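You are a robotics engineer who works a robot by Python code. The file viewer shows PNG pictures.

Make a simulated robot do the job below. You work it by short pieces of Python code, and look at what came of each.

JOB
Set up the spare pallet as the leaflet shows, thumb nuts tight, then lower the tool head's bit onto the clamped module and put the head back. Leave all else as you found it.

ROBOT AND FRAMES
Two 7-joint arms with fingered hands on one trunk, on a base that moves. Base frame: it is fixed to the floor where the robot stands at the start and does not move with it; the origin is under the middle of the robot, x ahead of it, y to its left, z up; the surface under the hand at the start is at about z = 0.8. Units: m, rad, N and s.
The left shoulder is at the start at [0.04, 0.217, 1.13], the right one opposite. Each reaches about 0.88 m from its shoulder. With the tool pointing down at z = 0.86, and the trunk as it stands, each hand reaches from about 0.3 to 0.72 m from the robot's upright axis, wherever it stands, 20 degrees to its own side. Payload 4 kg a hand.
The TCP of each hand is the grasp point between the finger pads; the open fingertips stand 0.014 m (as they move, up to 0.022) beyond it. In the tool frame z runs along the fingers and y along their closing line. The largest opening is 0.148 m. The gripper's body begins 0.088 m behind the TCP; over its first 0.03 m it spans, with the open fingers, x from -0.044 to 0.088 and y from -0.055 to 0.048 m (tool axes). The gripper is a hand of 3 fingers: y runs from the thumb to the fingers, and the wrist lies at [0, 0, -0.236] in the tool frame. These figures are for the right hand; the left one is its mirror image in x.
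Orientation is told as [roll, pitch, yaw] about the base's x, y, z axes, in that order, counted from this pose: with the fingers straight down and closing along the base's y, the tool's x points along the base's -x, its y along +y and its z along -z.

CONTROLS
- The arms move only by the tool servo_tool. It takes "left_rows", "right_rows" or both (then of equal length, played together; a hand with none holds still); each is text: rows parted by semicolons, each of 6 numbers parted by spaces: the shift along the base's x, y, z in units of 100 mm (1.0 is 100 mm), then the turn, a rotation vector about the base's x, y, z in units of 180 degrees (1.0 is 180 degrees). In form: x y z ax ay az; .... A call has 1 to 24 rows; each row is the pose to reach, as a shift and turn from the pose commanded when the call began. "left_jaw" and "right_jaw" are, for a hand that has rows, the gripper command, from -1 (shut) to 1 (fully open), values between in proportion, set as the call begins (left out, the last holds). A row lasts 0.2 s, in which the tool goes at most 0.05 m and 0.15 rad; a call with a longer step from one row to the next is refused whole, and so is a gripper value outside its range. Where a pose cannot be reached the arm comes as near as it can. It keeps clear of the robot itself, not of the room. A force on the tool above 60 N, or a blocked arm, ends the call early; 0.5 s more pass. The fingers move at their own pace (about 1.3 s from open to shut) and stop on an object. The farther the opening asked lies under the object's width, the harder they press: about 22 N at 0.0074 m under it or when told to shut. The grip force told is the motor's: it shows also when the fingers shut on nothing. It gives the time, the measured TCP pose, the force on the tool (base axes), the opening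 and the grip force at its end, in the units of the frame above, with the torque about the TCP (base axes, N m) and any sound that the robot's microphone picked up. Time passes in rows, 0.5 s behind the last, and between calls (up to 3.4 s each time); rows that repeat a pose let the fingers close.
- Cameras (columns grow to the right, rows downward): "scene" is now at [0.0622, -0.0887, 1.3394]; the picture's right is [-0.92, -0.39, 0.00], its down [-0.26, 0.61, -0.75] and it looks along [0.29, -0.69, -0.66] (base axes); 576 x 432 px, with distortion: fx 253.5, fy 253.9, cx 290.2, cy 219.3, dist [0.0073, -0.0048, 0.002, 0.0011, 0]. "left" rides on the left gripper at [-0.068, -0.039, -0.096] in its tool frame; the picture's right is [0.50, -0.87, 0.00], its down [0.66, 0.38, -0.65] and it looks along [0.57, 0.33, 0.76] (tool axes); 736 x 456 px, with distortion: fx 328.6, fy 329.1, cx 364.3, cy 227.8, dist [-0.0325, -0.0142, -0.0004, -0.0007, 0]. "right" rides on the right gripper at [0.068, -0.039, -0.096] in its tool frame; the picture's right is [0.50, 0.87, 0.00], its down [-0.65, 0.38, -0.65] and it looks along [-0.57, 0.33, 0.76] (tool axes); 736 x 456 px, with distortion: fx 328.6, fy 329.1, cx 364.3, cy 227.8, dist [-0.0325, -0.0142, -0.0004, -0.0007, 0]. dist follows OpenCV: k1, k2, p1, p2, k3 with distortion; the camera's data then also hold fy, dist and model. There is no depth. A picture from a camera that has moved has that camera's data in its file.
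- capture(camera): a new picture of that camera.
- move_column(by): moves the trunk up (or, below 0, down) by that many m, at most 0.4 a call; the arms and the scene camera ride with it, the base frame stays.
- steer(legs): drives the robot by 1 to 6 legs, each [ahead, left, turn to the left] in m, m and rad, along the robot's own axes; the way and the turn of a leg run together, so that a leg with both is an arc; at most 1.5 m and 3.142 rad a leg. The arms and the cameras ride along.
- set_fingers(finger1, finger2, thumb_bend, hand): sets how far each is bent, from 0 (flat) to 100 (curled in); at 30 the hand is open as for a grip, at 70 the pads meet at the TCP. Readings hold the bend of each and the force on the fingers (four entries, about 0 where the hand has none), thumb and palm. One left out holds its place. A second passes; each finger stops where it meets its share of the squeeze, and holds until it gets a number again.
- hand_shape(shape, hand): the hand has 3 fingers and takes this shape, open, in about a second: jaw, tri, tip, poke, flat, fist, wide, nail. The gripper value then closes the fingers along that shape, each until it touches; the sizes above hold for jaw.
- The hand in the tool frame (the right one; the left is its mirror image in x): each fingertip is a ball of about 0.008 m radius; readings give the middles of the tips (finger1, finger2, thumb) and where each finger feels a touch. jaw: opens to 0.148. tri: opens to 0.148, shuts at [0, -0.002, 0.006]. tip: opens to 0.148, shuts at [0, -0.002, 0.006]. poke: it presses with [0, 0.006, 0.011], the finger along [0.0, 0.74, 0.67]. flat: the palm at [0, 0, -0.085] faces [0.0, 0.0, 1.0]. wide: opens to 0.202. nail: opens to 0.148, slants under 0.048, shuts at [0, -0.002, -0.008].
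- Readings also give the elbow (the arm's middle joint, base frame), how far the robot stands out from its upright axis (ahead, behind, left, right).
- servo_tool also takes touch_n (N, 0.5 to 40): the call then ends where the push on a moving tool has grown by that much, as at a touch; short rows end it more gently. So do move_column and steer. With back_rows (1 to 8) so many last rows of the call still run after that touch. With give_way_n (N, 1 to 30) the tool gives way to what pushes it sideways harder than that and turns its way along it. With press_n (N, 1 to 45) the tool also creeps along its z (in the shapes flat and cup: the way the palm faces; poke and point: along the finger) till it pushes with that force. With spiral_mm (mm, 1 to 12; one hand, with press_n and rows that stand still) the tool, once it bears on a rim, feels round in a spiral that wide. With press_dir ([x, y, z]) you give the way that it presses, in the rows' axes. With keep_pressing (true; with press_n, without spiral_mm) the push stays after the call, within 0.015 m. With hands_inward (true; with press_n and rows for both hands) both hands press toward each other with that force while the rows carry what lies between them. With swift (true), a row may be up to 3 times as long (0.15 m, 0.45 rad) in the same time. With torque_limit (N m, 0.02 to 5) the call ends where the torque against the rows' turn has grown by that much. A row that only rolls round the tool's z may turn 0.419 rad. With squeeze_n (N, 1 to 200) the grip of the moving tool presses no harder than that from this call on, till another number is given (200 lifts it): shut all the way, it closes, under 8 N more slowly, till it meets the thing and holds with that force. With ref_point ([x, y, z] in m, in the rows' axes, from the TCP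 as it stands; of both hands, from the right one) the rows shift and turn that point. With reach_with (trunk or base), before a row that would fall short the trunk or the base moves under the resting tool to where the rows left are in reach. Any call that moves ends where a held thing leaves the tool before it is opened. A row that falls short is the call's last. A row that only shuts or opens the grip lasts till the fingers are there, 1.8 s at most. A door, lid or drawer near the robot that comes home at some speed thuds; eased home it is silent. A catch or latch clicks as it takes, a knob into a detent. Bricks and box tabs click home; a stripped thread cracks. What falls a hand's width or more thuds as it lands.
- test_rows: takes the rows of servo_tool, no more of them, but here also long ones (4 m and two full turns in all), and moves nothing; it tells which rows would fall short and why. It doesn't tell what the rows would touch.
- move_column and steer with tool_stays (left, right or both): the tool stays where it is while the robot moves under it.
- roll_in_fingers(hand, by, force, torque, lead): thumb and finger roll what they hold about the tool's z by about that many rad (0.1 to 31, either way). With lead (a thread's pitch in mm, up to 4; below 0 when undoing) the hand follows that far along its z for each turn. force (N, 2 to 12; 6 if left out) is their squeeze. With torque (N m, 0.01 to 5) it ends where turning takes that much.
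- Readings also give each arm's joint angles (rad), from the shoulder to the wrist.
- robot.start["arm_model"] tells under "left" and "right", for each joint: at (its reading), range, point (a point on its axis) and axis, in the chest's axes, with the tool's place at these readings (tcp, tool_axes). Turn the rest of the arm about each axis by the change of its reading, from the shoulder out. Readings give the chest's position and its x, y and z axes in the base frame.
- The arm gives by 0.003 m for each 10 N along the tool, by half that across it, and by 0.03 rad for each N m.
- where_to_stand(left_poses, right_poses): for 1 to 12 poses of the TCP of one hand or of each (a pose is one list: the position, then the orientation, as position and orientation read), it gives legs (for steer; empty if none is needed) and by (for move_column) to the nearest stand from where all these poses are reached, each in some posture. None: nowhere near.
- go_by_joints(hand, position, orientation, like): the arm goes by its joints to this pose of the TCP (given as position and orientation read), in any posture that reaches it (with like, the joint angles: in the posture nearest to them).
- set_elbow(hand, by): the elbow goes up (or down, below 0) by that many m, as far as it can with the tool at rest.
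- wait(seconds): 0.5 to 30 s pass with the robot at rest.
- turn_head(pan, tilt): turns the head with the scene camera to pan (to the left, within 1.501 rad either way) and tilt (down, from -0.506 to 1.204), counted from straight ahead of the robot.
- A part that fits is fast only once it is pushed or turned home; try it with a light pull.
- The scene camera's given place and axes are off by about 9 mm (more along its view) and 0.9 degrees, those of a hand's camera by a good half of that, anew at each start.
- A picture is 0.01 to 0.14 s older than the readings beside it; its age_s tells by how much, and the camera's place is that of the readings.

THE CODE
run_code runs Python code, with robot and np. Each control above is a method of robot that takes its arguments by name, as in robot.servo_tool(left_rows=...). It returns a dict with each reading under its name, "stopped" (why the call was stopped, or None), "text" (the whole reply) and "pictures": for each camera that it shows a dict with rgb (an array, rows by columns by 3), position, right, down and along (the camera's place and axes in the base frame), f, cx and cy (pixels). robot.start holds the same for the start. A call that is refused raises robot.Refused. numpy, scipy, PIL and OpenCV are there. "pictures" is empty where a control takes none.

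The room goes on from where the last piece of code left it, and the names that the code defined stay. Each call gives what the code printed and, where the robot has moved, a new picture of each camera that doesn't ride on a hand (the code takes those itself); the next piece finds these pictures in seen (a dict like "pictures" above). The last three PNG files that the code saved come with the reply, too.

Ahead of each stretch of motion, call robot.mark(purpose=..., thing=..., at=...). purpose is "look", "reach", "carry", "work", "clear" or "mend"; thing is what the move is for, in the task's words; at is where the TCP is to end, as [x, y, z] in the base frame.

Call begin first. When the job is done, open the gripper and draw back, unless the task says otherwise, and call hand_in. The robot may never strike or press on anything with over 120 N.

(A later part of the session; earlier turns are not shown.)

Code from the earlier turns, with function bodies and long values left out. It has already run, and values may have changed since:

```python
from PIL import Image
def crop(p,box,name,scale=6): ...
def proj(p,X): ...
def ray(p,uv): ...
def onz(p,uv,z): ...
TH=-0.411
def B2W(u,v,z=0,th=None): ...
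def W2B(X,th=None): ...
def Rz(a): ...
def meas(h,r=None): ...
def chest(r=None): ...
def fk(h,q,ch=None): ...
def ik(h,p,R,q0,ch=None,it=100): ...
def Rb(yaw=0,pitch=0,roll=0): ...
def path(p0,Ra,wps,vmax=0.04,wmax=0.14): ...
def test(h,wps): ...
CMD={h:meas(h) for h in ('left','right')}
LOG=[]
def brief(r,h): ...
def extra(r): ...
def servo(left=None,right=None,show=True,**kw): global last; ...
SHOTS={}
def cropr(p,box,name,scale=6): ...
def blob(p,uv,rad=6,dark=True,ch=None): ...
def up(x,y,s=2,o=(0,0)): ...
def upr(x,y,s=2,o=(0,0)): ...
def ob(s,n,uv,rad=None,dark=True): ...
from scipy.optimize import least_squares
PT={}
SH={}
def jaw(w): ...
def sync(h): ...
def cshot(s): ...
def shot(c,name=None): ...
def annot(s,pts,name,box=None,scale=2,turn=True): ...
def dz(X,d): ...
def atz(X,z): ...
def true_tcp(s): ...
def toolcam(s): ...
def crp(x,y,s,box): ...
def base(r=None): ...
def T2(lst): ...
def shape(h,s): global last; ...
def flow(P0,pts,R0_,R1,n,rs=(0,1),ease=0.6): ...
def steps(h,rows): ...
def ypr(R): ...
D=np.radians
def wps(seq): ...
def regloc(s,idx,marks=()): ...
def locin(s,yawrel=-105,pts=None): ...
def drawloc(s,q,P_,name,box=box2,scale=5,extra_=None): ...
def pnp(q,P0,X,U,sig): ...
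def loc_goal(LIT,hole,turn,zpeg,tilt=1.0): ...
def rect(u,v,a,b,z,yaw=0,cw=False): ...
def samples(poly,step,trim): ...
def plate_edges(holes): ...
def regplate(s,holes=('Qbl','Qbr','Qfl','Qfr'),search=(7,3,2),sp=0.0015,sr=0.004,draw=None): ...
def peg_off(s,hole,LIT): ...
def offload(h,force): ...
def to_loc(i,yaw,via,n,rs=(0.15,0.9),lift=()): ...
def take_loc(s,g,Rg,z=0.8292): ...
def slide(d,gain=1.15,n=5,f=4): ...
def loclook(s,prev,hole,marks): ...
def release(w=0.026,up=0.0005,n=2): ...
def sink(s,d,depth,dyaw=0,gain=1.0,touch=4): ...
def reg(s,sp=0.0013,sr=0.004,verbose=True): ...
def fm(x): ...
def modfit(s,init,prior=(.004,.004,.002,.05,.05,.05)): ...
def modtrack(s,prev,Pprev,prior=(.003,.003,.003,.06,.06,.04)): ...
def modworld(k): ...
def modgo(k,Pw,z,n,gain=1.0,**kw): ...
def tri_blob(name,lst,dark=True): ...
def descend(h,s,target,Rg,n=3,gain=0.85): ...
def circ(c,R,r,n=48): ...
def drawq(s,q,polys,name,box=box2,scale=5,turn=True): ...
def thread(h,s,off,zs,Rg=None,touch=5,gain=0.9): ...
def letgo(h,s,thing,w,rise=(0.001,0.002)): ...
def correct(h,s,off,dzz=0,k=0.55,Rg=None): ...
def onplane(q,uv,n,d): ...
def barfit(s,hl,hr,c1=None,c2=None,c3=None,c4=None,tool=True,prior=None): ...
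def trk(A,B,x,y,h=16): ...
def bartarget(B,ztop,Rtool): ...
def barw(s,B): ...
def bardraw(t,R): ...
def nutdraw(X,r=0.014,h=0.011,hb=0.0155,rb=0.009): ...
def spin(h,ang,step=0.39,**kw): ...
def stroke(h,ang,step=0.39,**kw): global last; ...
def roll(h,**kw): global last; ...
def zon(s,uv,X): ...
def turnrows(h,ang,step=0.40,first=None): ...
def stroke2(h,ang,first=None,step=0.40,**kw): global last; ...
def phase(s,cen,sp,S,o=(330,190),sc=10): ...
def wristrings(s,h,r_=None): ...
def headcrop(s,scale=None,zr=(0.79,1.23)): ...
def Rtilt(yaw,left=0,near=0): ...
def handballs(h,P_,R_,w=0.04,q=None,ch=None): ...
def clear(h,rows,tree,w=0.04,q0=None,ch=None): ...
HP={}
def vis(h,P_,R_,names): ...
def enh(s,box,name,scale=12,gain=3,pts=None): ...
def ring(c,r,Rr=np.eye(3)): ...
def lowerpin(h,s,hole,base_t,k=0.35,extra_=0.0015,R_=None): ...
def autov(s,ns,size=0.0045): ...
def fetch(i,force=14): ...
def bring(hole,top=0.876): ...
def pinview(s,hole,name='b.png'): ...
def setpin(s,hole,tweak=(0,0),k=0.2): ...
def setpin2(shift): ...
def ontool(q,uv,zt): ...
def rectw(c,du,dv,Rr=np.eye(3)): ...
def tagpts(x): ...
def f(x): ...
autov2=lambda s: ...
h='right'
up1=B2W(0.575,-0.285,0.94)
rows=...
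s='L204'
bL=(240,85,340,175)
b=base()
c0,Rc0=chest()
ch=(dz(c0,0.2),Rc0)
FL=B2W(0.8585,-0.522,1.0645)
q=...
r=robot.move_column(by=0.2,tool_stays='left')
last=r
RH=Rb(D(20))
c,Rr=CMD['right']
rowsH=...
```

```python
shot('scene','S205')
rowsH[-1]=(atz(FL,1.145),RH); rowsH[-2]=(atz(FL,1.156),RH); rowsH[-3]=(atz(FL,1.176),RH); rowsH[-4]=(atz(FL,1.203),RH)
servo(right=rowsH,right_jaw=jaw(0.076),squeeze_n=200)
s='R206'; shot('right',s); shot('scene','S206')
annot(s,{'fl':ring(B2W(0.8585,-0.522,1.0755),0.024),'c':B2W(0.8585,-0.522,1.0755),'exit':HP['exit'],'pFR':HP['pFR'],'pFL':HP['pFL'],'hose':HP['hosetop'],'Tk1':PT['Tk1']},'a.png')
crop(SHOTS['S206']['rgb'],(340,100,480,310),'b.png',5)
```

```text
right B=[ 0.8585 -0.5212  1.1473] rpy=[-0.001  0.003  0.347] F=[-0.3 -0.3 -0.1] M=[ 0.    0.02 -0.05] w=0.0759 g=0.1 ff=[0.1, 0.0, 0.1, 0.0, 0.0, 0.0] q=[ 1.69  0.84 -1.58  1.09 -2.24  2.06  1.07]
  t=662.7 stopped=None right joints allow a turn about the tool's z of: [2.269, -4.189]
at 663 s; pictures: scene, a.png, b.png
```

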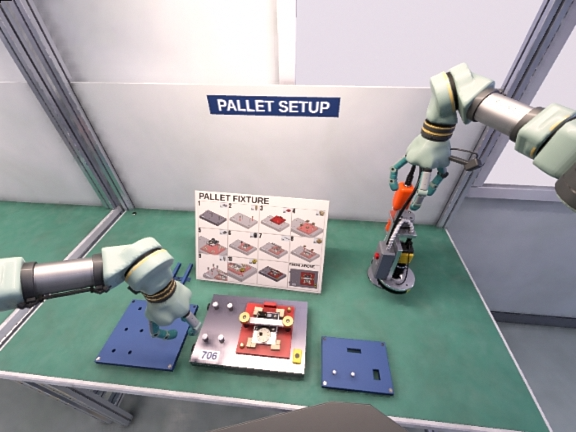

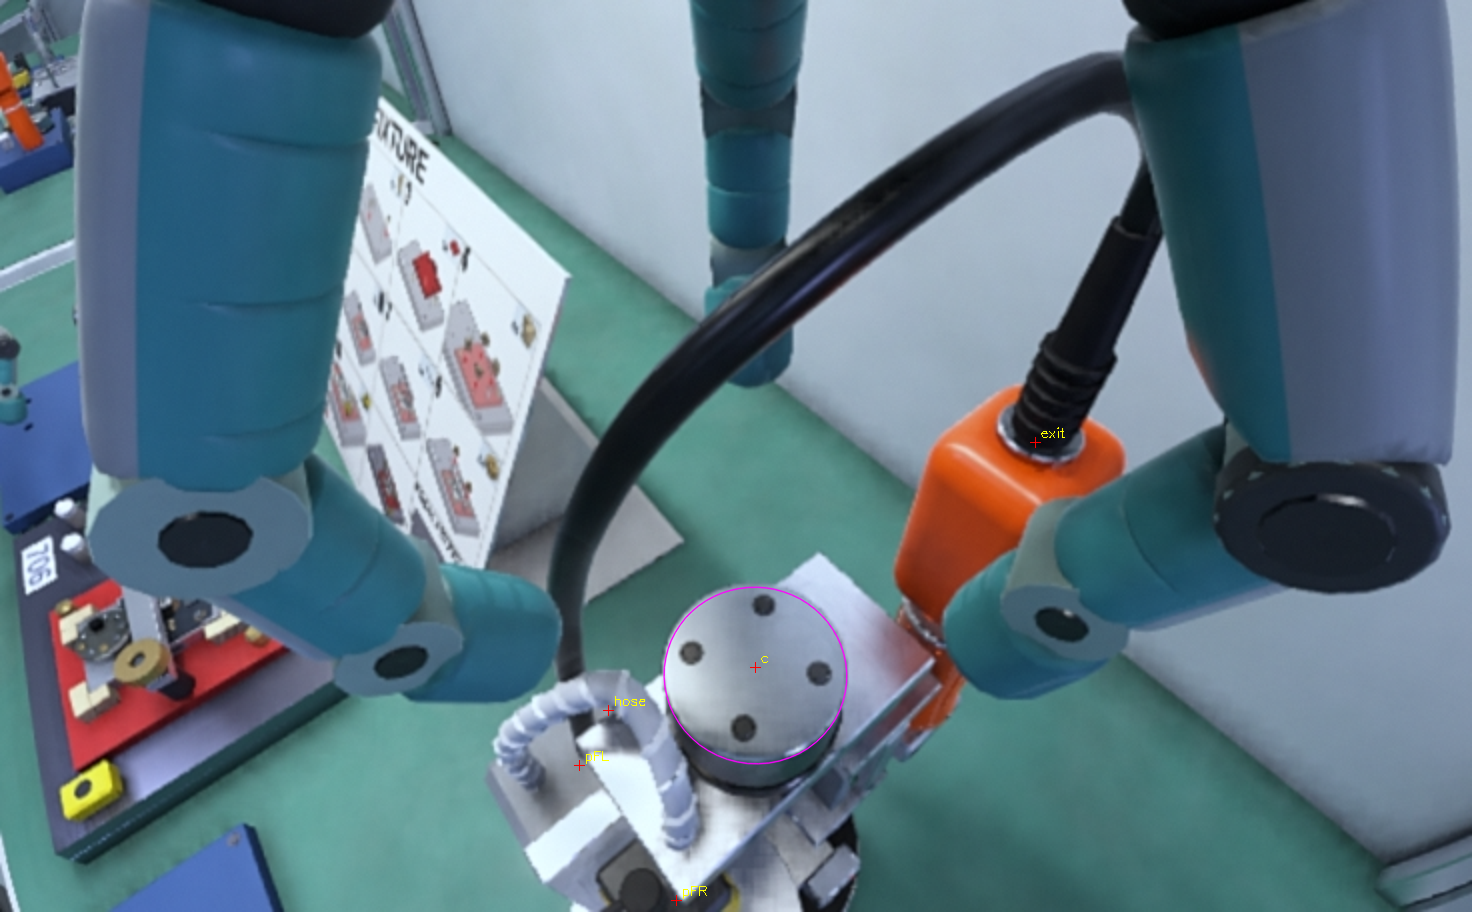

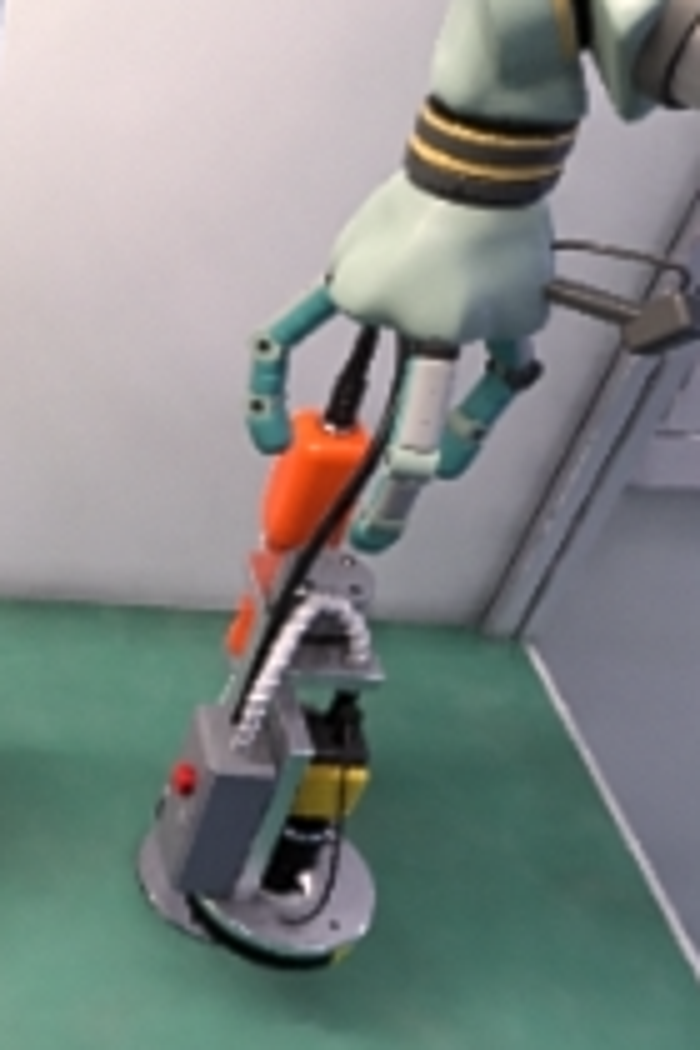

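```python
s='R206'; ob(s,'RfL',upr(235,841)) if False else None
PT['TGs']=atz(PT['PK'],0.8425); ob(s,'TGs',upr(83,790),6); ob(s,'RbL',upr(235,841)); reg(s,sp=0.002); regplate(s,holes=(),sp=0.002)
bolts=[(691,652),(764,605),(819,673),(743,727)]
BO=[onz(cshot(s),blob(SHOTS[s],upr(*b),8),1.0755) for b in bolts]; print([np.round(W2B(b),4) for b in BO],W2B(np.mean(BO,0)),W2B(true_tcp(s)[0]))
c,Rr=CMD['right']
r=servo(right=[(atz(c,z),Rr) for z in (1.133,1.121,1.109,1.097)],touch_n=2)
s='R207'; shot('right',s)
annot(s,{'fl':ring(np.mean(BO,0),0.024),**{'b%d'%i:b for i,b in enumerate(BO)},'exit':HP['exit'],'pFR':HP['pFR']},'a.png')
```

```text
R206 shift [-0.5  1.  -0.5 -0.3  0.   0.3] res {'TGs': [-0.3, -0.2], 'RbL': [0.4, 0.2]} tcp [ 0.858  -0.52    1.1467]
R206 shift [-0.9  1.1 -0.7 -1.9  1.5 -2.3] edges [90] of 90 med 0.13 {'TGs': [0.1, -0.2], 'RbL': [0.6, 0.5]}
[array([ 0.8468, -0.5076,  1.0755]), array([ 0.8706, -0.5096,  1.0755]), array([ 0.8686, -0.5337,  1.0755]), array([ 0.8446, -0.5317,  1.0755])] [ 0.8576 -0.5207  1.0755] [ 0.8576 -0.52    1.1464]
right B=[ 0.8576 -0.5227  1.1193] rpy=[-0.001  0.002  0.347] F=[-0.3 -1.4  1. ] M=[-0.03 -0.09  0.01] w=0.0759 g=0.0 ff=[0.0, 0.1, 0.0, 0.1, 0.0, 1.1] q=[ 1.62  0.85 -1.55  1.11 -2.23  2.    1.11]
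  t=664.7 stopped=stopped in row 3 (right hand): the force on the tool changed by as much as was asked; the commanded pose now lies on the row's line, as far along as the tool got right joints allow a turn about the tool's z of: [2.094, -4.189] | stopped in row 3 (right hand): the force on the tool changed by as much as was asked; the commanded pose now lies on the row's line, as far along as the tool got
at 665 s; pictures: scene, a.png
```

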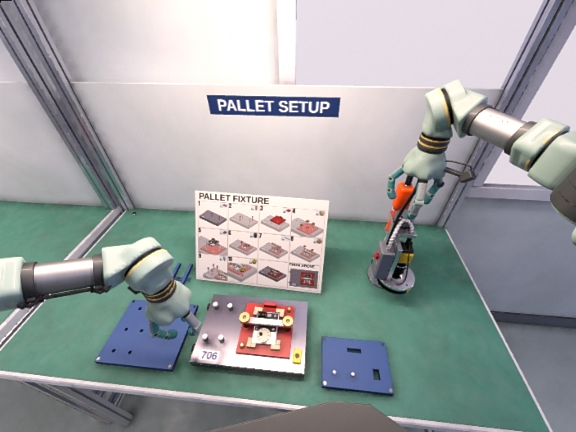

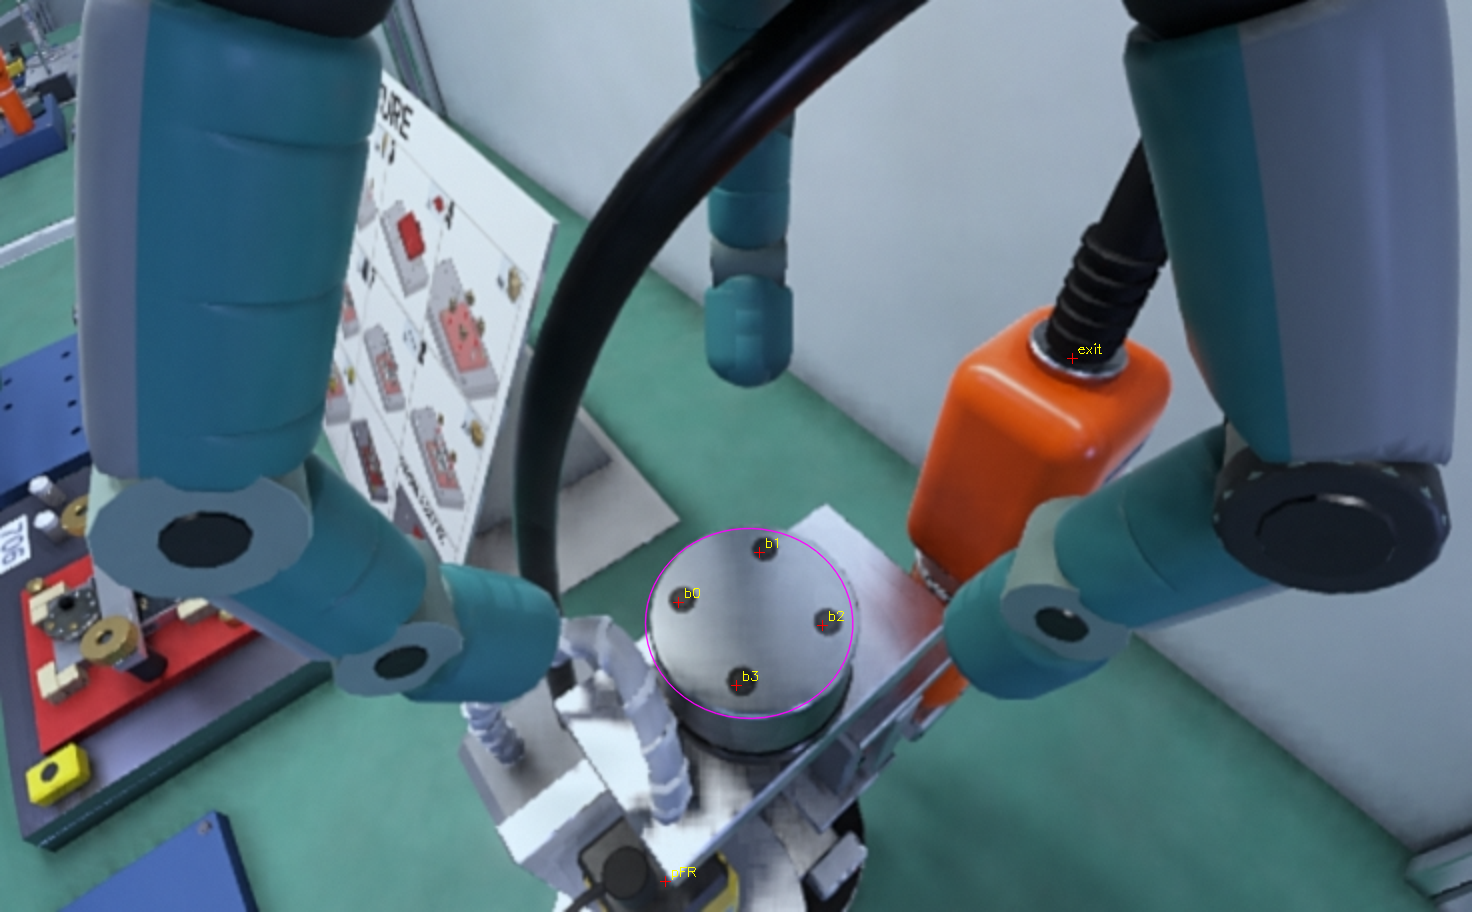

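```python
s='R207'; ob(s,'TGs',upr(50,772),6); ob(s,'RbL',upr(205,828)); reg(s,sp=0.002); regplate(s,holes=(),sp=0.002)
BO2=[onz(cshot(s),blob(SHOTS[s],upr(*b),8),1.0755) for b in ((682,599),(764,548),(827,620),(742,681))]; print(np.round(W2B(np.mean(BO2,0)),4))
print([ (s,s in SH) for s in ('S25','S26','S27','S37','S38','S43','S50','S52','S174','S194','S204','S205','S206','L7')])
print(last['text'][:1500])
for s,n in (('S27','a'),('S37','b'),('S43','c')):
    b=headcrop(s,zr=(0.79,1.13)); print(s,b); im=Image.fromarray(SHOTS[s]['rgb']).crop(b); k=int(1100/im.height); print(k); im.resize((im.width*k,im.height*k),Image.LANCZOS).save(n+'.png')
```

```text
R207 shift [-1.1  0.2 -0.2 -0.5  0.9  1.6] res {'TGs': [-0.1, -0.1], 'RbL': [0.1, 0.1]} tcp [ 0.8573 -0.5217  1.1191]
R207 shift [-1.3  0.9 -0.2 -2.7  1.8 -0.1] edges [92] of 92 med 0.13 {'TGs': [0.2, -0.2], 'RbL': [0.2, 0.1]}
[ 0.8574 -0.5207  1.0755]
[('S25', True), ('S26', True), ('S27', False), ('S37', False), ('S38', False), ('S43', False), ('S50', False), ('S52', False), ('S174', False), ('S194', False), ('S204', False), ('S205', False), ('S206', False), ('L7', False)]
clock: 664.7
left_position: [0.5325, -0.206, 0.9259]
left_orientation: [0.005, 0.005, 1.399]
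left_force: [0.2, 0.4, -0.2]
left_moment: [-0.02, 0.03, -0.01]
left_gripper_width: 0.0296
left_grip_force: 0.1
left_shape: jaw
left_bend: [62.0, 62.0, 62.0]
left_finger forces: [0.0, 0.1, 0.0, 0.1, 0.0, 0.0]
left_fingertips: [[-0.0204, 0.0114, 0.0065], [0.0194, 0.0124, 0.0065], [-0.0001, -0.0225, 0.0064]]
left_joint angles: [1.414, 0.637, -1.874, 1.794, -2.203, 1.435, 0.754]
left_elbow: [0.4383, 0.0405, 1.2686]
right_position: [0.5774, -0.8218, 1.1193]
right_orientation: [-0.001, 0.002, -0.064]
right_force: [-0.8, -1.2, 1.0]
right_moment: [-0.06, -0.07, 0.01]
right_gripper_width: 0.0759
right_grip_force: 0.0
right_shape: jaw
right_bend: [50.0, 49.0, 50.0]
right_finger forces: [0.0, 0.1, 0.0, 0.1, 0.0, 1.1]
right_fingertips: [[0.04, 0.0232, 0.0058], [-0.0396, 0.0233, 0.005], [0.0002, -0.0456, 0.0054]]
right_joint angles: [1.623, 0.85, -1.553, 1.114, -2.232, 2.004, 1.114]
right_elbow: [0.2936, -0.8286, 1.3428]
right joints allow a turn about the tool's z of: [2.094, -4.189]
trunk travel left (down, up): [-0.496, 0.01]
robot x, y, heading: [0.0524, -0.3233, -0.119]
stands out: [0.655, 0.276, 0.483, 0.536]
chest position: [0.0542, -0.3266, 1.3265]
chest axes: [[0.9927, -0.1206, -0.0049], [0.1206, 0.9927, 0.0007], [0.0047, -0.0013, 1.0]]
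head pan, tilt: [-0.201, 0.7]
stopped in row 3 (right hand): the force on the tool changed by as much as was asked; the commanded pose now lies on the row
S27 (np.int64(196), np.int64(92), np.int64(336), np.int64(259))
6
S37 (np.int64(197), np.int64(92), np.int64(336), np.int64(259))
6
S43 (np.int64(90), np.int64(89), np.int64(245), np.int64(251))
6
at 665 s; pictures: a.png, b.png, c.png
```

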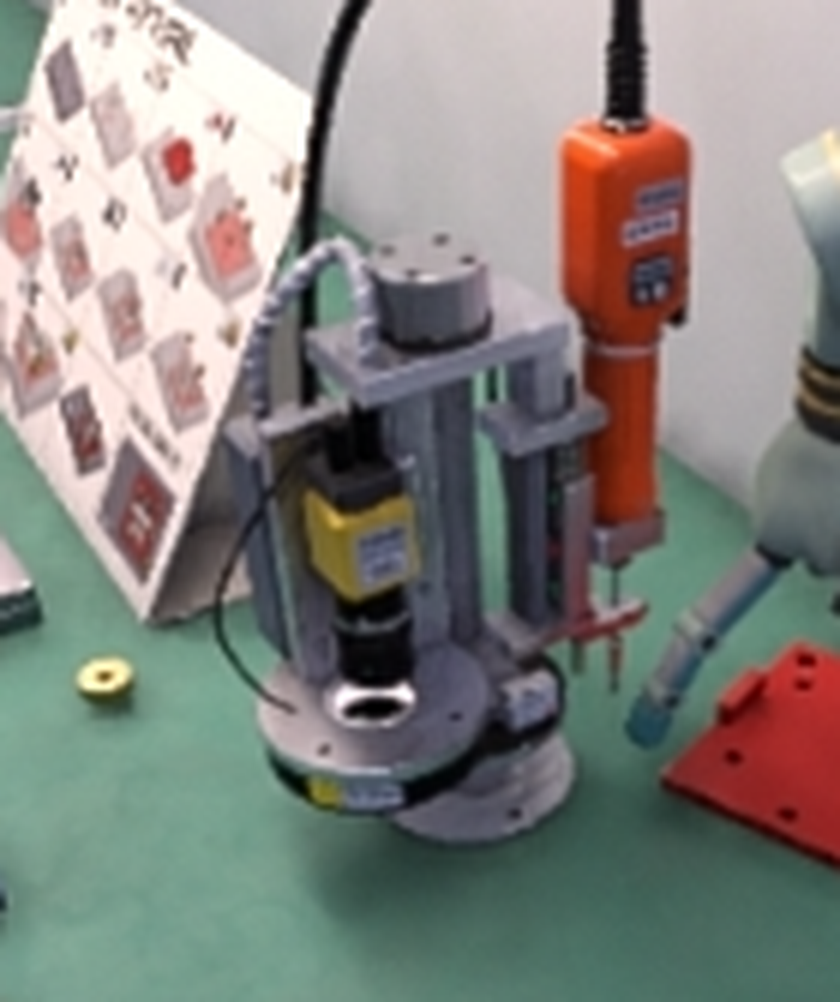

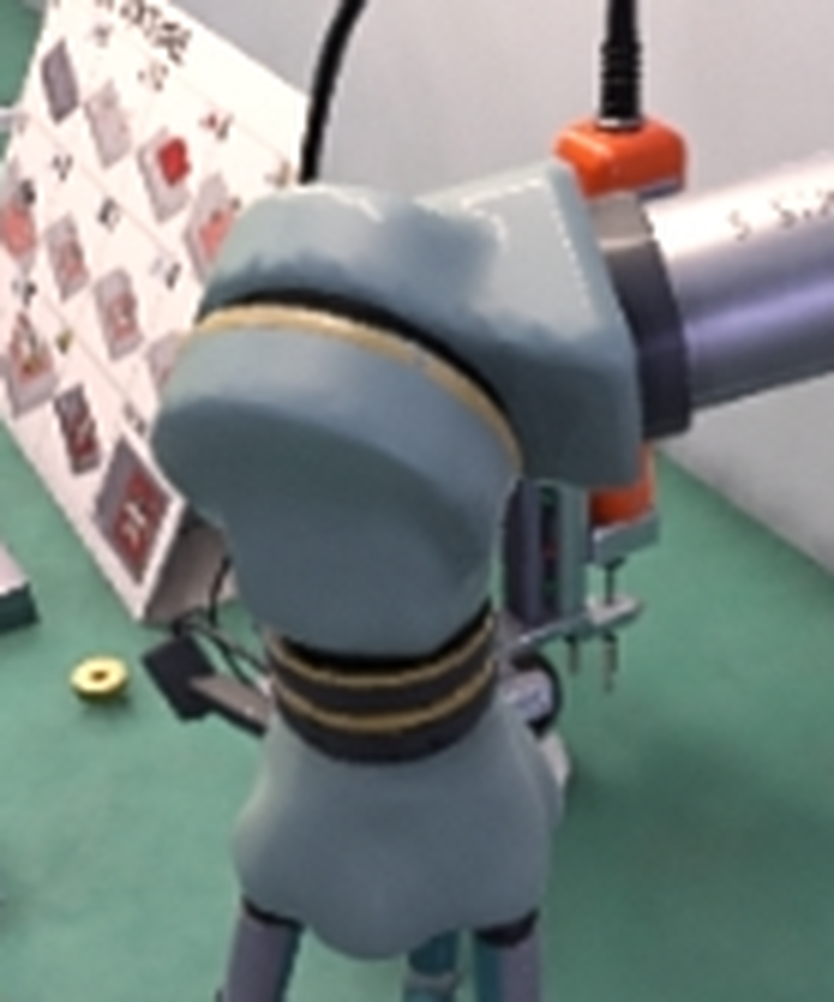

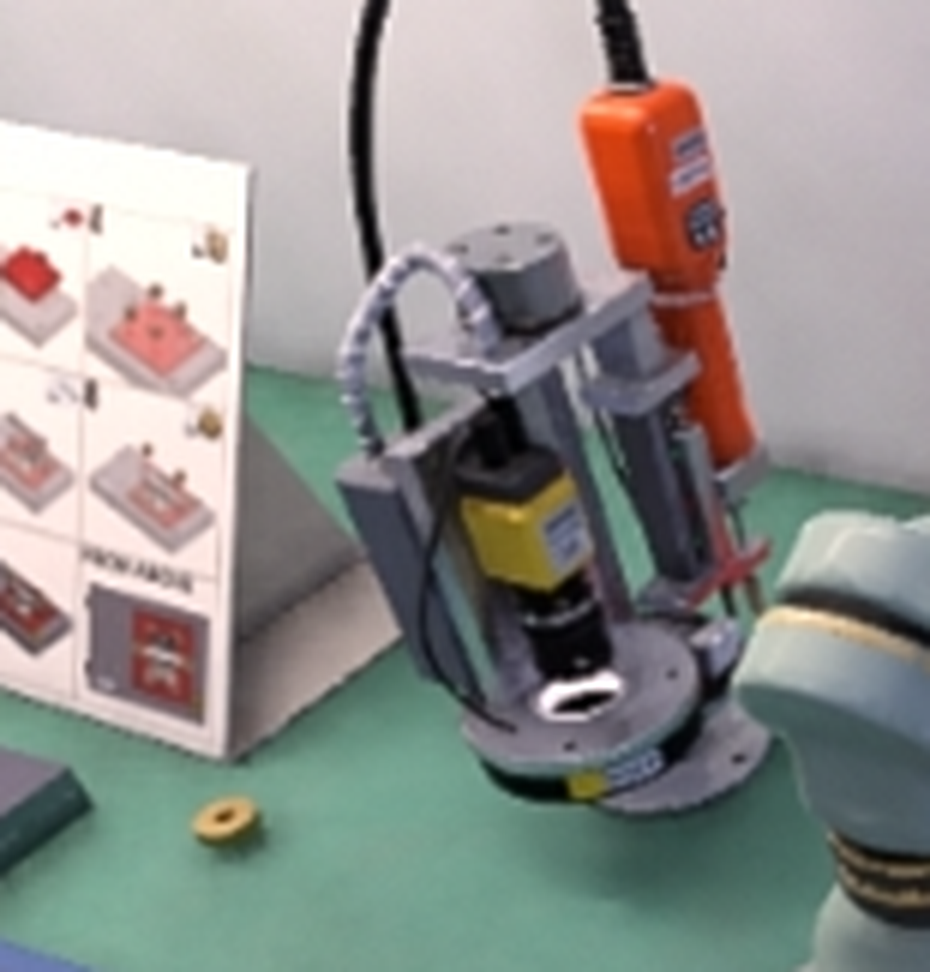

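```python
for s in ('S194','S174','S205','S206'):
    q=cshot(s); 
    for n,dark in (('LfL',False),('LfR',False),('RfL',False),('RfR',False),('h1',True),('h2',True),('T1',True),('T2',True),('T3',True),('T0',True)):
        pass
    if s=='S174': continue
    regplate(s,holes=(),sp=0.003,sr=0.006)
    pts={n:PT[n] for n in ('LfL','LfR','LbL','RfL','RfR','RbL','RbR','h1','h2','Tk2','Tk3','Tk1')}
    pts.update(fl=ring(np.mean(BO,0),0.024),exit=HP['exit'])
    if s in('S194','S206'): annot(s,pts,{'S194':'a.png','S206':'b.png'}[s],box={'S194':(310,55,480,375),'S206':(310,130,480,400)}[s],scale=4,turn=False)
```

```text
S194 shift [ 8.4 -2.5 -3.4  2.4  3.9 -0.4] edges [104] of 126 med 0.36 
S205 shift [ 5.3 -1.3 -4.5  0.9  2.  -0.3] edges [124] of 125 med 0.27 
S206 shift [ 5.4 -1.4 -4.7  1.   2.2  0.1] edges [129] of 130 med 0.28
at 665 s; pictures: a.png, b.png
```

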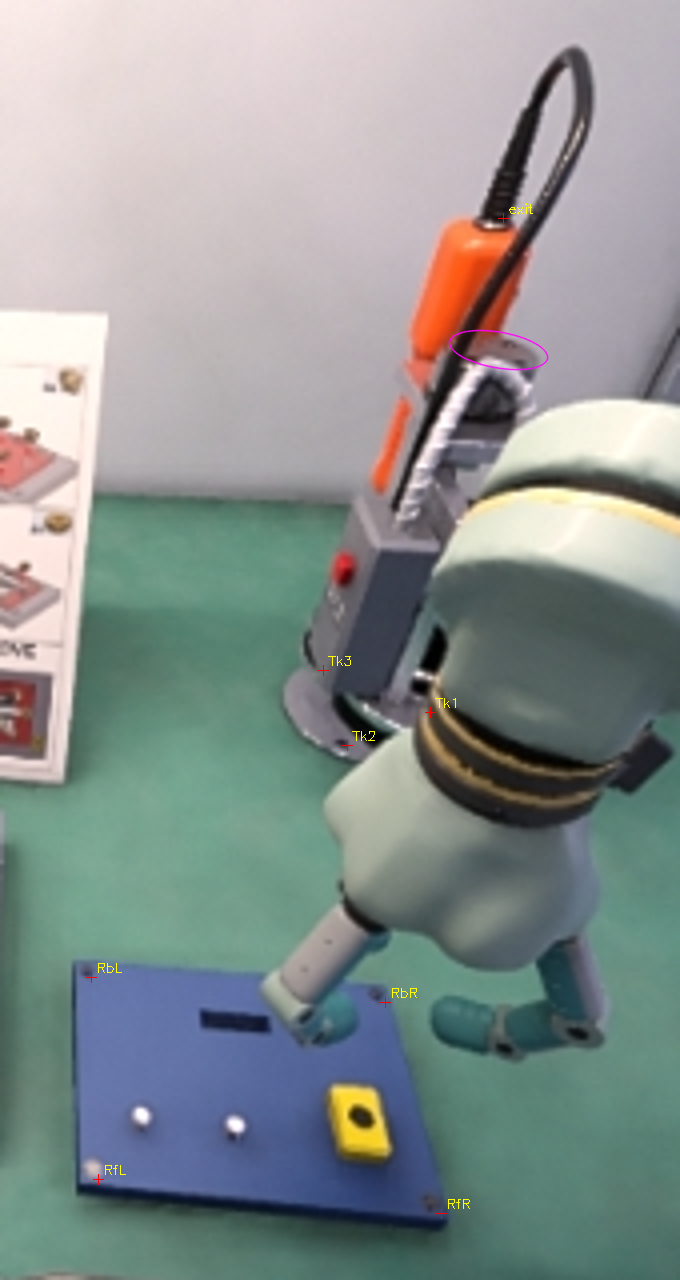

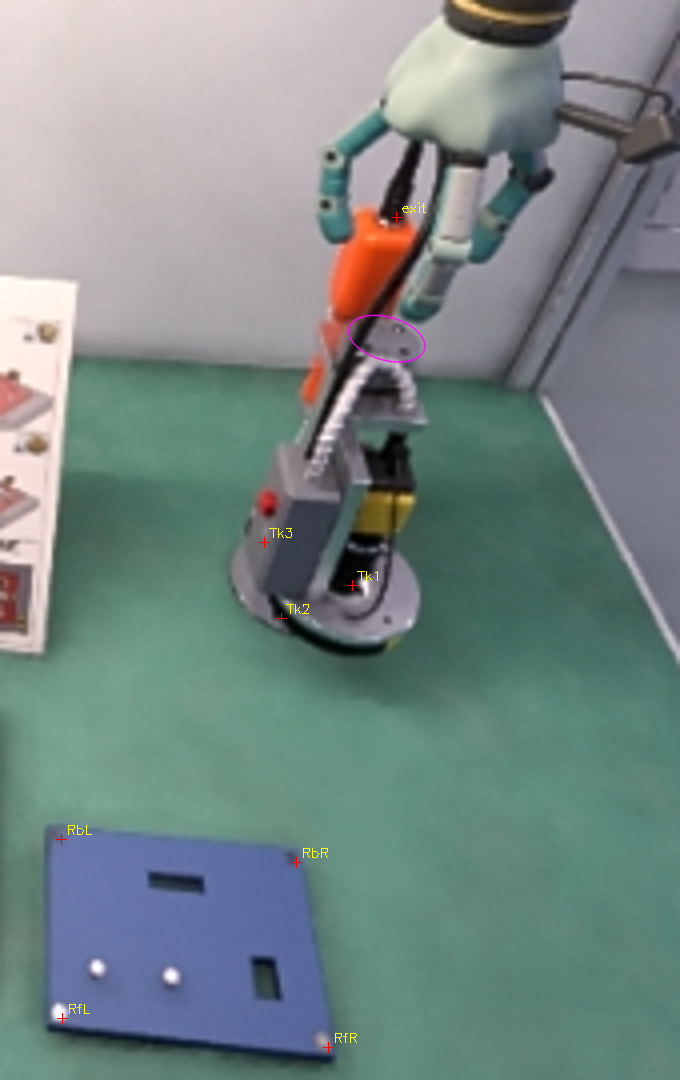

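```python
PT['FLc']=np.mean(BO,0)
for s,o,L in (('S194',(310,55),dict(RbL=(86,971),RbR=(377,993),RfL=(92,1168),RfR=(431,1202),Tk2=(342,743),FLc=(490,354))),('S206',(310,130),dict(RbL=(58,833),RbR=(291,857),RfL=(59,1012),RfR=(323,1041),FLc=(385,339)))):
    for n,xy in L.items(): ob(s,n,up(*xy,4,o))
    SH.pop(s); reg(s,sp=0.006,sr=0.01)
crop(SHOTS['S194']['rgb'],(385,60,470,200),'a.png',9)
crop(SHOTS['S206']['rgb'],(370,150,450,260),'b.png',10)
b26=headcrop('S26'); print(b26); crop(SHOTS['S26']['rgb'],(225,60,325,175),'c.png',10)
```

```text
S194 shift [ 1.2  0.1 -0.3 -1.4  3.1  1.3] res {'RbL': [0.3, -0.2], 'RbR': [-0.1, 0.7], 'RfL': [0.2, -0.1], 'RfR': [-0.2, 0.0], 'Tk2': [-0.1, 0.2], 'FLc': [-0.1, -0.4]}
S206 shift [ 2.3  1.1 -1.7 -2.8  5.2  3.2] res {'RbL': [0.2, 0.3], 'RbR': [0.2, 0.3], 'RfL': [0.0, -0.4], 'RfR': [-0.2, 0.0], 'FLc': [-0.2, -0.2]}
(np.int64(184), np.int64(48), np.int64(341), np.int64(259))
at 665 s; pictures: a.png, b.png, c.png
```

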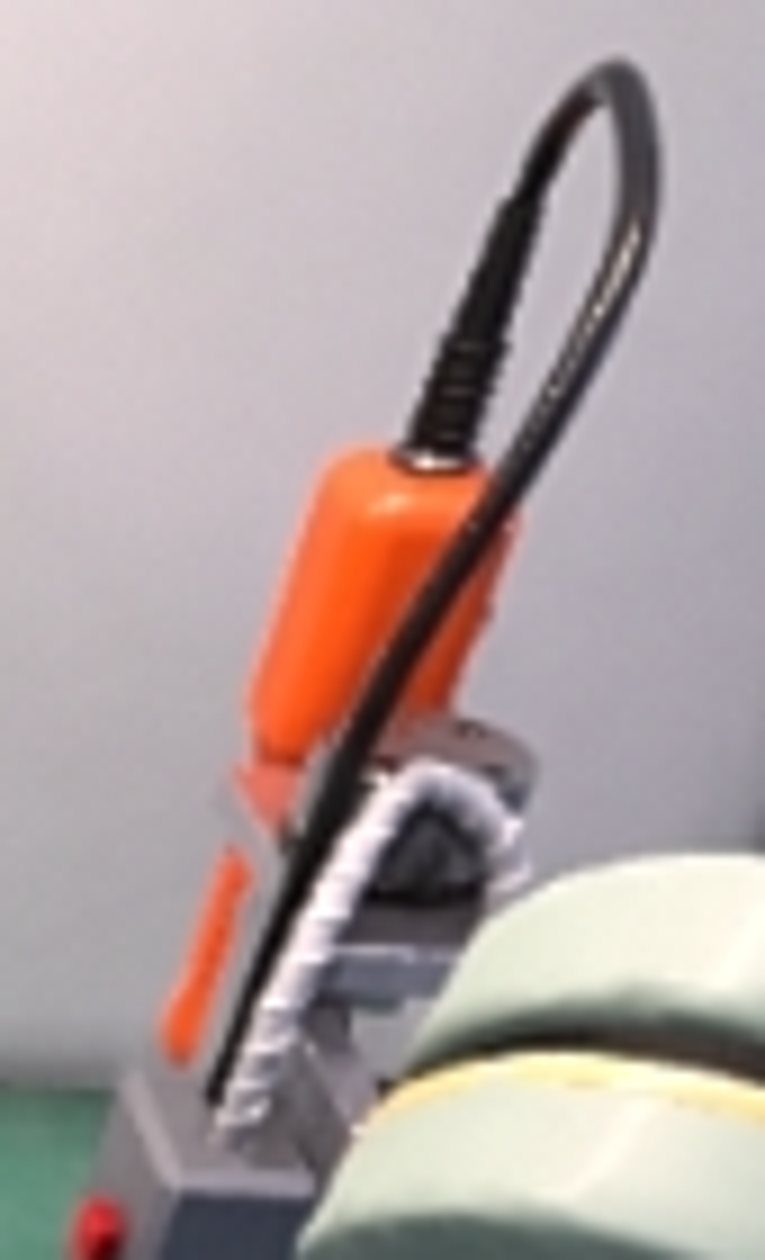

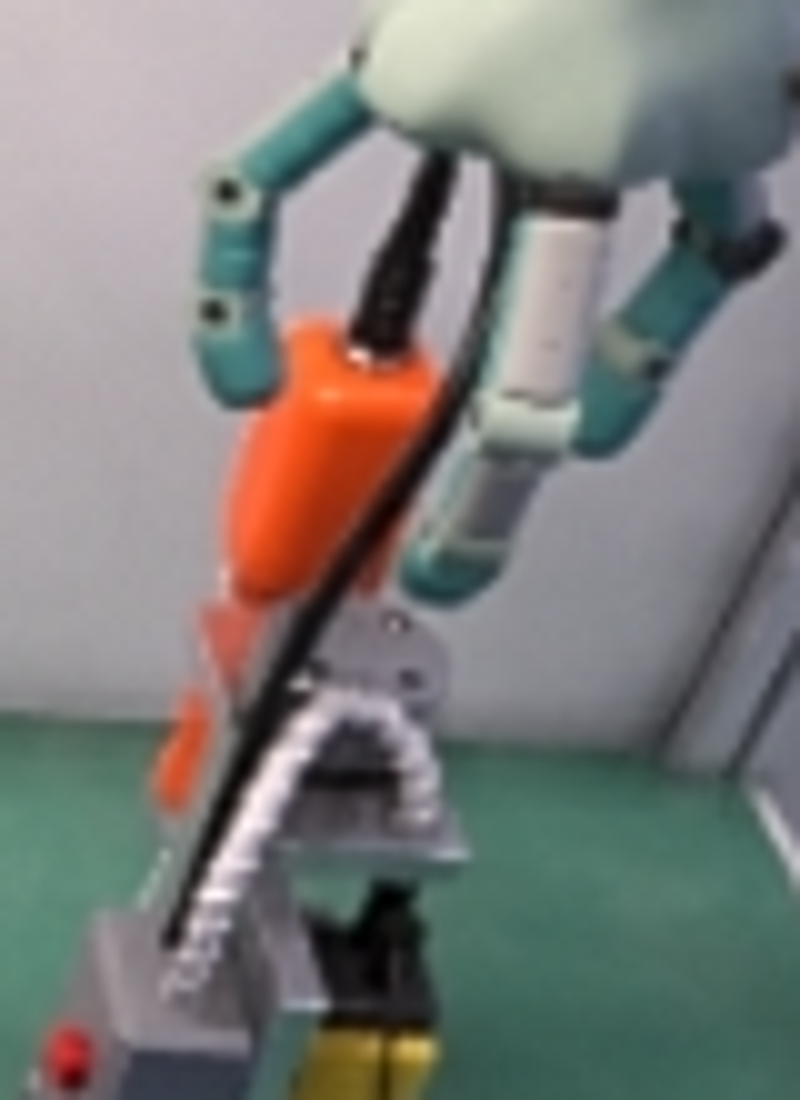

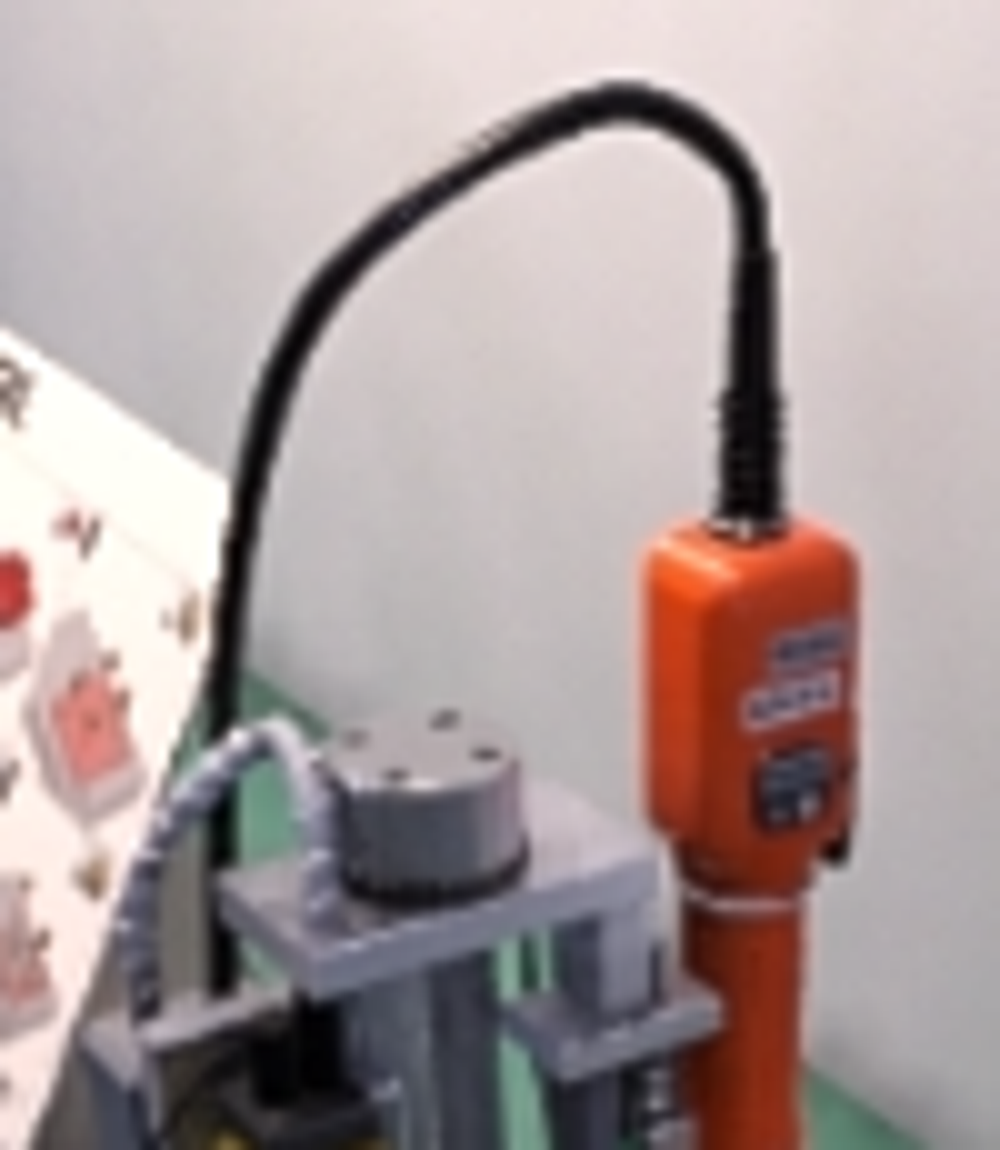

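```python
from scipy.interpolate import CubicSpline
from scipy.spatial import cKDTree
HY=D(-4.8); F0=atz(PT['FLc'],0); QH=Rz(TH+HY)
H2W=lambda x,y,z:F0+QH@np.array([x,y,z]); W2H=lambda X:(np.asarray(X)-F0)@QH
U={'S194':lambda x,y:up(x,y,9,(385,60)),'S206':lambda x,y:up(x,y,10,(370,150)),'S26':lambda x,y:up(x,y,10,(225,60)),'R206':upr,'R207':upr}
# re-register S26 on the flange bolts
for i,(b,xy) in enumerate(zip(BO,((352,738),(445,718),(487,752),(395,775)))): PT['bo%d'%i]=b; print(np.round(proj(cshot('S26'),b)[0]-U['S26'](*xy),1))
def T3(d): return T2([(s,U[s](*xy)) for s,xy in d.items()])
for nm,d in dict(exit={'S194':(437,455),'S206':(382,352),'S26':(750,527),'R206':(1040,430),'R207':(1078,345)},
   pFR={'S206':(467,848),'S26':(315,962),'R206':(677,893),'R207':(677,880)},pBL={'S206':(205,603),'R206':(820,553),'R207':(827,505)},pBR={'S26':(655,845),'R207':(945,622),'R206':(935,657)},
   pFL={'S26':(220,880),'R206':(577,742),'R207':(556,703)},hin={'S206':(420,820),'S26':(320,915),'R206':(680,838),'R207':(670,812)},hbox={'S194':(238,1135),'S206':(182,990),'R206':(525,780),'R207':(507,755)}).items():
    X,e=T3(d); print(nm,np.round(W2H(X),4),[v.tolist() for v in e])
cab={'S194':[(520,205),(550,150),(585,95),(615,72),(638,130),(640,220),(600,315),(550,410),(490,515),(420,625),(360,745),(305,865),(255,985),(215,1095)],
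'S206':[(435,170),(505,190),(497,280),(465,380),(410,480),(340,580),(285,680),(235,790),(195,880),(175,940)],
'S26':[(755,260),(745,185),(700,128),(625,100),(560,122),(470,168),(380,232),(310,315),(268,410),(243,520),(225,650),(220,800),(222,980)],
'R206':[(1135,215),(1120,82),(1050,100),(950,160),(850,228),(750,305),(670,385),(610,470),(575,550),(567,620),(572,680)],
'R207':[(865,0),(760,80),(680,160),(610,255),(560,350),(540,450),(537,520),(560,680)]}
hose={'S194':[(510,880),(495,815),(440,775),(385,810),(340,885),(295,985),(250,1110)],'S206':[(420,810),(408,745),(355,705),(300,745),(250,835),(205,935),(185,985)],
'S26':[(320,910),(320,820),(300,760),(260,735),(200,780),(150,860),(133,940),(145,1010)],'R206':[(680,835),(672,780),(650,715),(610,688),(560,700),(518,730),(513,760),(525,780)],'R207':[(670,810),(665,750),(645,690),(615,645),(580,632),(485,715),(507,755)]}
def fitcurve(obs,C0,wreg=0.002):
    C0=np.array([H2W(*c) for c in C0]); t=np.r_[0,np.cumsum(np.linalg.norm(np.diff(C0,axis=0),axis=1))]; tt=np.linspace(0,t[-1],1500); cams={s:cshot(s) for s in obs}
    tan=np.gradient(C0,axis=0); tan/=np.linalg.norm(tan,axis=1)[:,None]
    def f(x):
        C=C0+x.reshape(-1,3); S=CubicSpline(t,C)(tt); r=[]
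        for s,L in obs.items():
            uv=proj(cams[s],S); P_=np.array([U[s](*p) for p in L]); d,k=cKDTree(uv).query(P_); k=np.clip(k,1,len(tt)-2); tg=uv[k+1]-uv[k-1]; tg/=np.linalg.norm(tg,axis=1)[:,None]
            e=P_-uv[k]; r+=list((e[:,0]*tg[:,1]-e[:,1]*tg[:,0])/(0.5 if s[0]=='S' else 1.5))
        return np.r_[r,(x.reshape(-1,3)*tan).sum(1)/0.002,x/0.02]
    sol=least_squares(f,np.zeros(C0.size),x_scale=0.001,loss='soft_l1'); C=C0+sol.x.reshape(-1,3)
    print('rms',np.sqrt(np.mean(sol.fun[:sum(map(len,obs.values()))]**2))); print(np.round(W2H(C),4)); return CubicSpline(t,C)(np.linspace(0,t[-1],200))
CAB=fitcurve(cab,[(0.086,-0.008,1.16),(0.078,-0.007,1.195),(0.054,-0.005,1.208),(0.02,0.008,1.195),(-0.012,0.022,1.165),(-0.033,0.03,1.11),(-0.043,0.034,1.06),(-0.048,0.035,1.006)])
HOS=fitcurve(hose,[(-0.038,-0.018,1.047),(-0.038,-0.013,1.072),(-0.04,0.006,1.086),(-0.05,0.024,1.07),(-0.06,0.033,1.04),(-0.066,0.035,1.006)])
```

```text
[0.2 0.3]
[-0.3  0.3]
[-0.2  0.4]
[-0.1  0.2]
exit [ 0.0874 -0.0071  1.1155] [[-0.3, 0.3], [0.0, -0.7], [-0.1, -0.3], [-0.1, -1.6], [0.7, -2.5]]
pFR [-0.0432 -0.0293  1.0446] [[0.2, 0.6], [-0.2, -0.5], [-3.4, -1.4], [1.5, 3.4]]
pBL [0.0494 0.0282 1.0466] [[-0.0, -0.0], [-0.2, -0.4], [0.2, 0.3]]
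pBR [ 0.0522 -0.0219  1.0472] [[-0.2, 0.2], [-3.0, 2.9], [1.7, -1.9]]
pFL [-0.0478  0.0209  1.0443] [[-0.3, -0.0], [-0.6, 0.3], [-0.7, -0.1]]
hin [-0.0368 -0.0181  1.0485] [[0.4, 0.1], [-0.2, 0.2], [-0.2, 0.6], [-0.3, 2.6]]
hbox [-0.0686  0.0346  1.0054] [[-0.4, 0.0], [0.6, 0.2], [-1.3, 0.0], [1.3, 1.7]]
rms 0.8516027189977972
[[ 0.0866 -0.0022  1.1599]
 [ 0.079  -0.0078  1.1964]
 [ 0.0552 -0.0066  1.208 ]
 [ 0.0131 -0.0013  1.1964]
 [-0.0196  0.0074  1.1689]
 [-0.0344  0.0245  1.1096]
 [-0.0411  0.032   1.0596]
 [-0.046   0.0349  1.0058]]
rms 0.6310879167533298
[[-0.0359 -0.0171  1.0466]
 [-0.0317 -0.0092  1.0718]
 [-0.0319  0.0091  1.0826]
 [-0.0476  0.0239  1.0692]
 [-0.0641  0.0328  1.041 ]
 [-0.0685  0.0339  1.0064]]
at 665 s; pictures: none, as the robot has not moved
```

```python
def joint(s,xy,ang,hw=0.0105):
    "disc centre on the camera-side face of the finger at tool angle ang -> (r,z)"
    q=toolcam(s); d=ray(q,upr(*xy)); e=np.array([np.cos(D(ang)),np.sin(D(ang)),0]); n=np.array([-e[1],e[0],0]); n*=np.sign(n@q['position'])
    t=(hw-n@q['position'])/(n@d); X=q['position']+t*d; return np.round([X@e,X[2]],4)
print('w.076',joint('R206',(204,539),30),joint('R206',(400,662),30),joint('R206',(1324,535),270,0.012),joint('R206',(1062,622),270))
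print('nail.046',joint('R196',(177,541),30),joint('R196',(451,619),30),joint('R196',(1314,534),270,0.012),joint('R196',(1058,625),270))
print('w.0365',joint('L174',(1141,462),150),joint('L174',(963,568),150),joint('L174',(333,470),270,0.012),joint('L174',(561,536),270))
print('w.147',joint('L7',(1314,472),150),joint('L7',(1251,663),150),joint('L7',(185,478),270,0.012),joint('L7',(238,669),270))
q=toolcam('R206'); e=np.array([np.cos(D(150)),np.sin(D(150)),0])
for (x0,x1,y,r_) in ((707,793,330,0.046),(709,788,210,0.068),(692,806,20,0.05)):
    P_=[]
    for x in (x0,x1):
        d=ray(q,upr(x,y)); t=(r_-e@q['position'])/(e@d); P_.append(q['position']+t*d)
    print(np.linalg.norm(P_[0]-P_[1]),P_[0][2])
shot('scene','S207'); shot('left','L207')
crop(SHOTS['S207']['rgb'],(370,110,490,250),'a.png',8)
cropr(SHOTS['R207'],(230,240,500,456),'b.png',5)
cropr(SHOTS['L207'],(0,0,140,130),'c.png',8)
```

```text
w.076 [ 0.0634 -0.0484] [ 0.0583 -0.0172] [ 0.0625 -0.0493] [ 0.0502 -0.0193]
nail.046 [ 0.0651 -0.0493] [ 0.0504 -0.0211] [ 0.0618 -0.049 ] [ 0.05   -0.0183]
w.0365 [ 0.0535 -0.0427] [ 0.0421 -0.0127] [ 0.0551 -0.0442] [ 0.0363 -0.0168]
w.147 [ 0.0665 -0.0489] [ 0.0772 -0.0188] [ 0.0659 -0.0495] [ 0.0779 -0.0185]
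0.019350579552292822 -0.0025491391624584414
0.018039688859117744 -0.01958962832153567
0.018547391365999526 -0.06273841475539323
at 665 s; pictures: a.png, b.png, c.png
```

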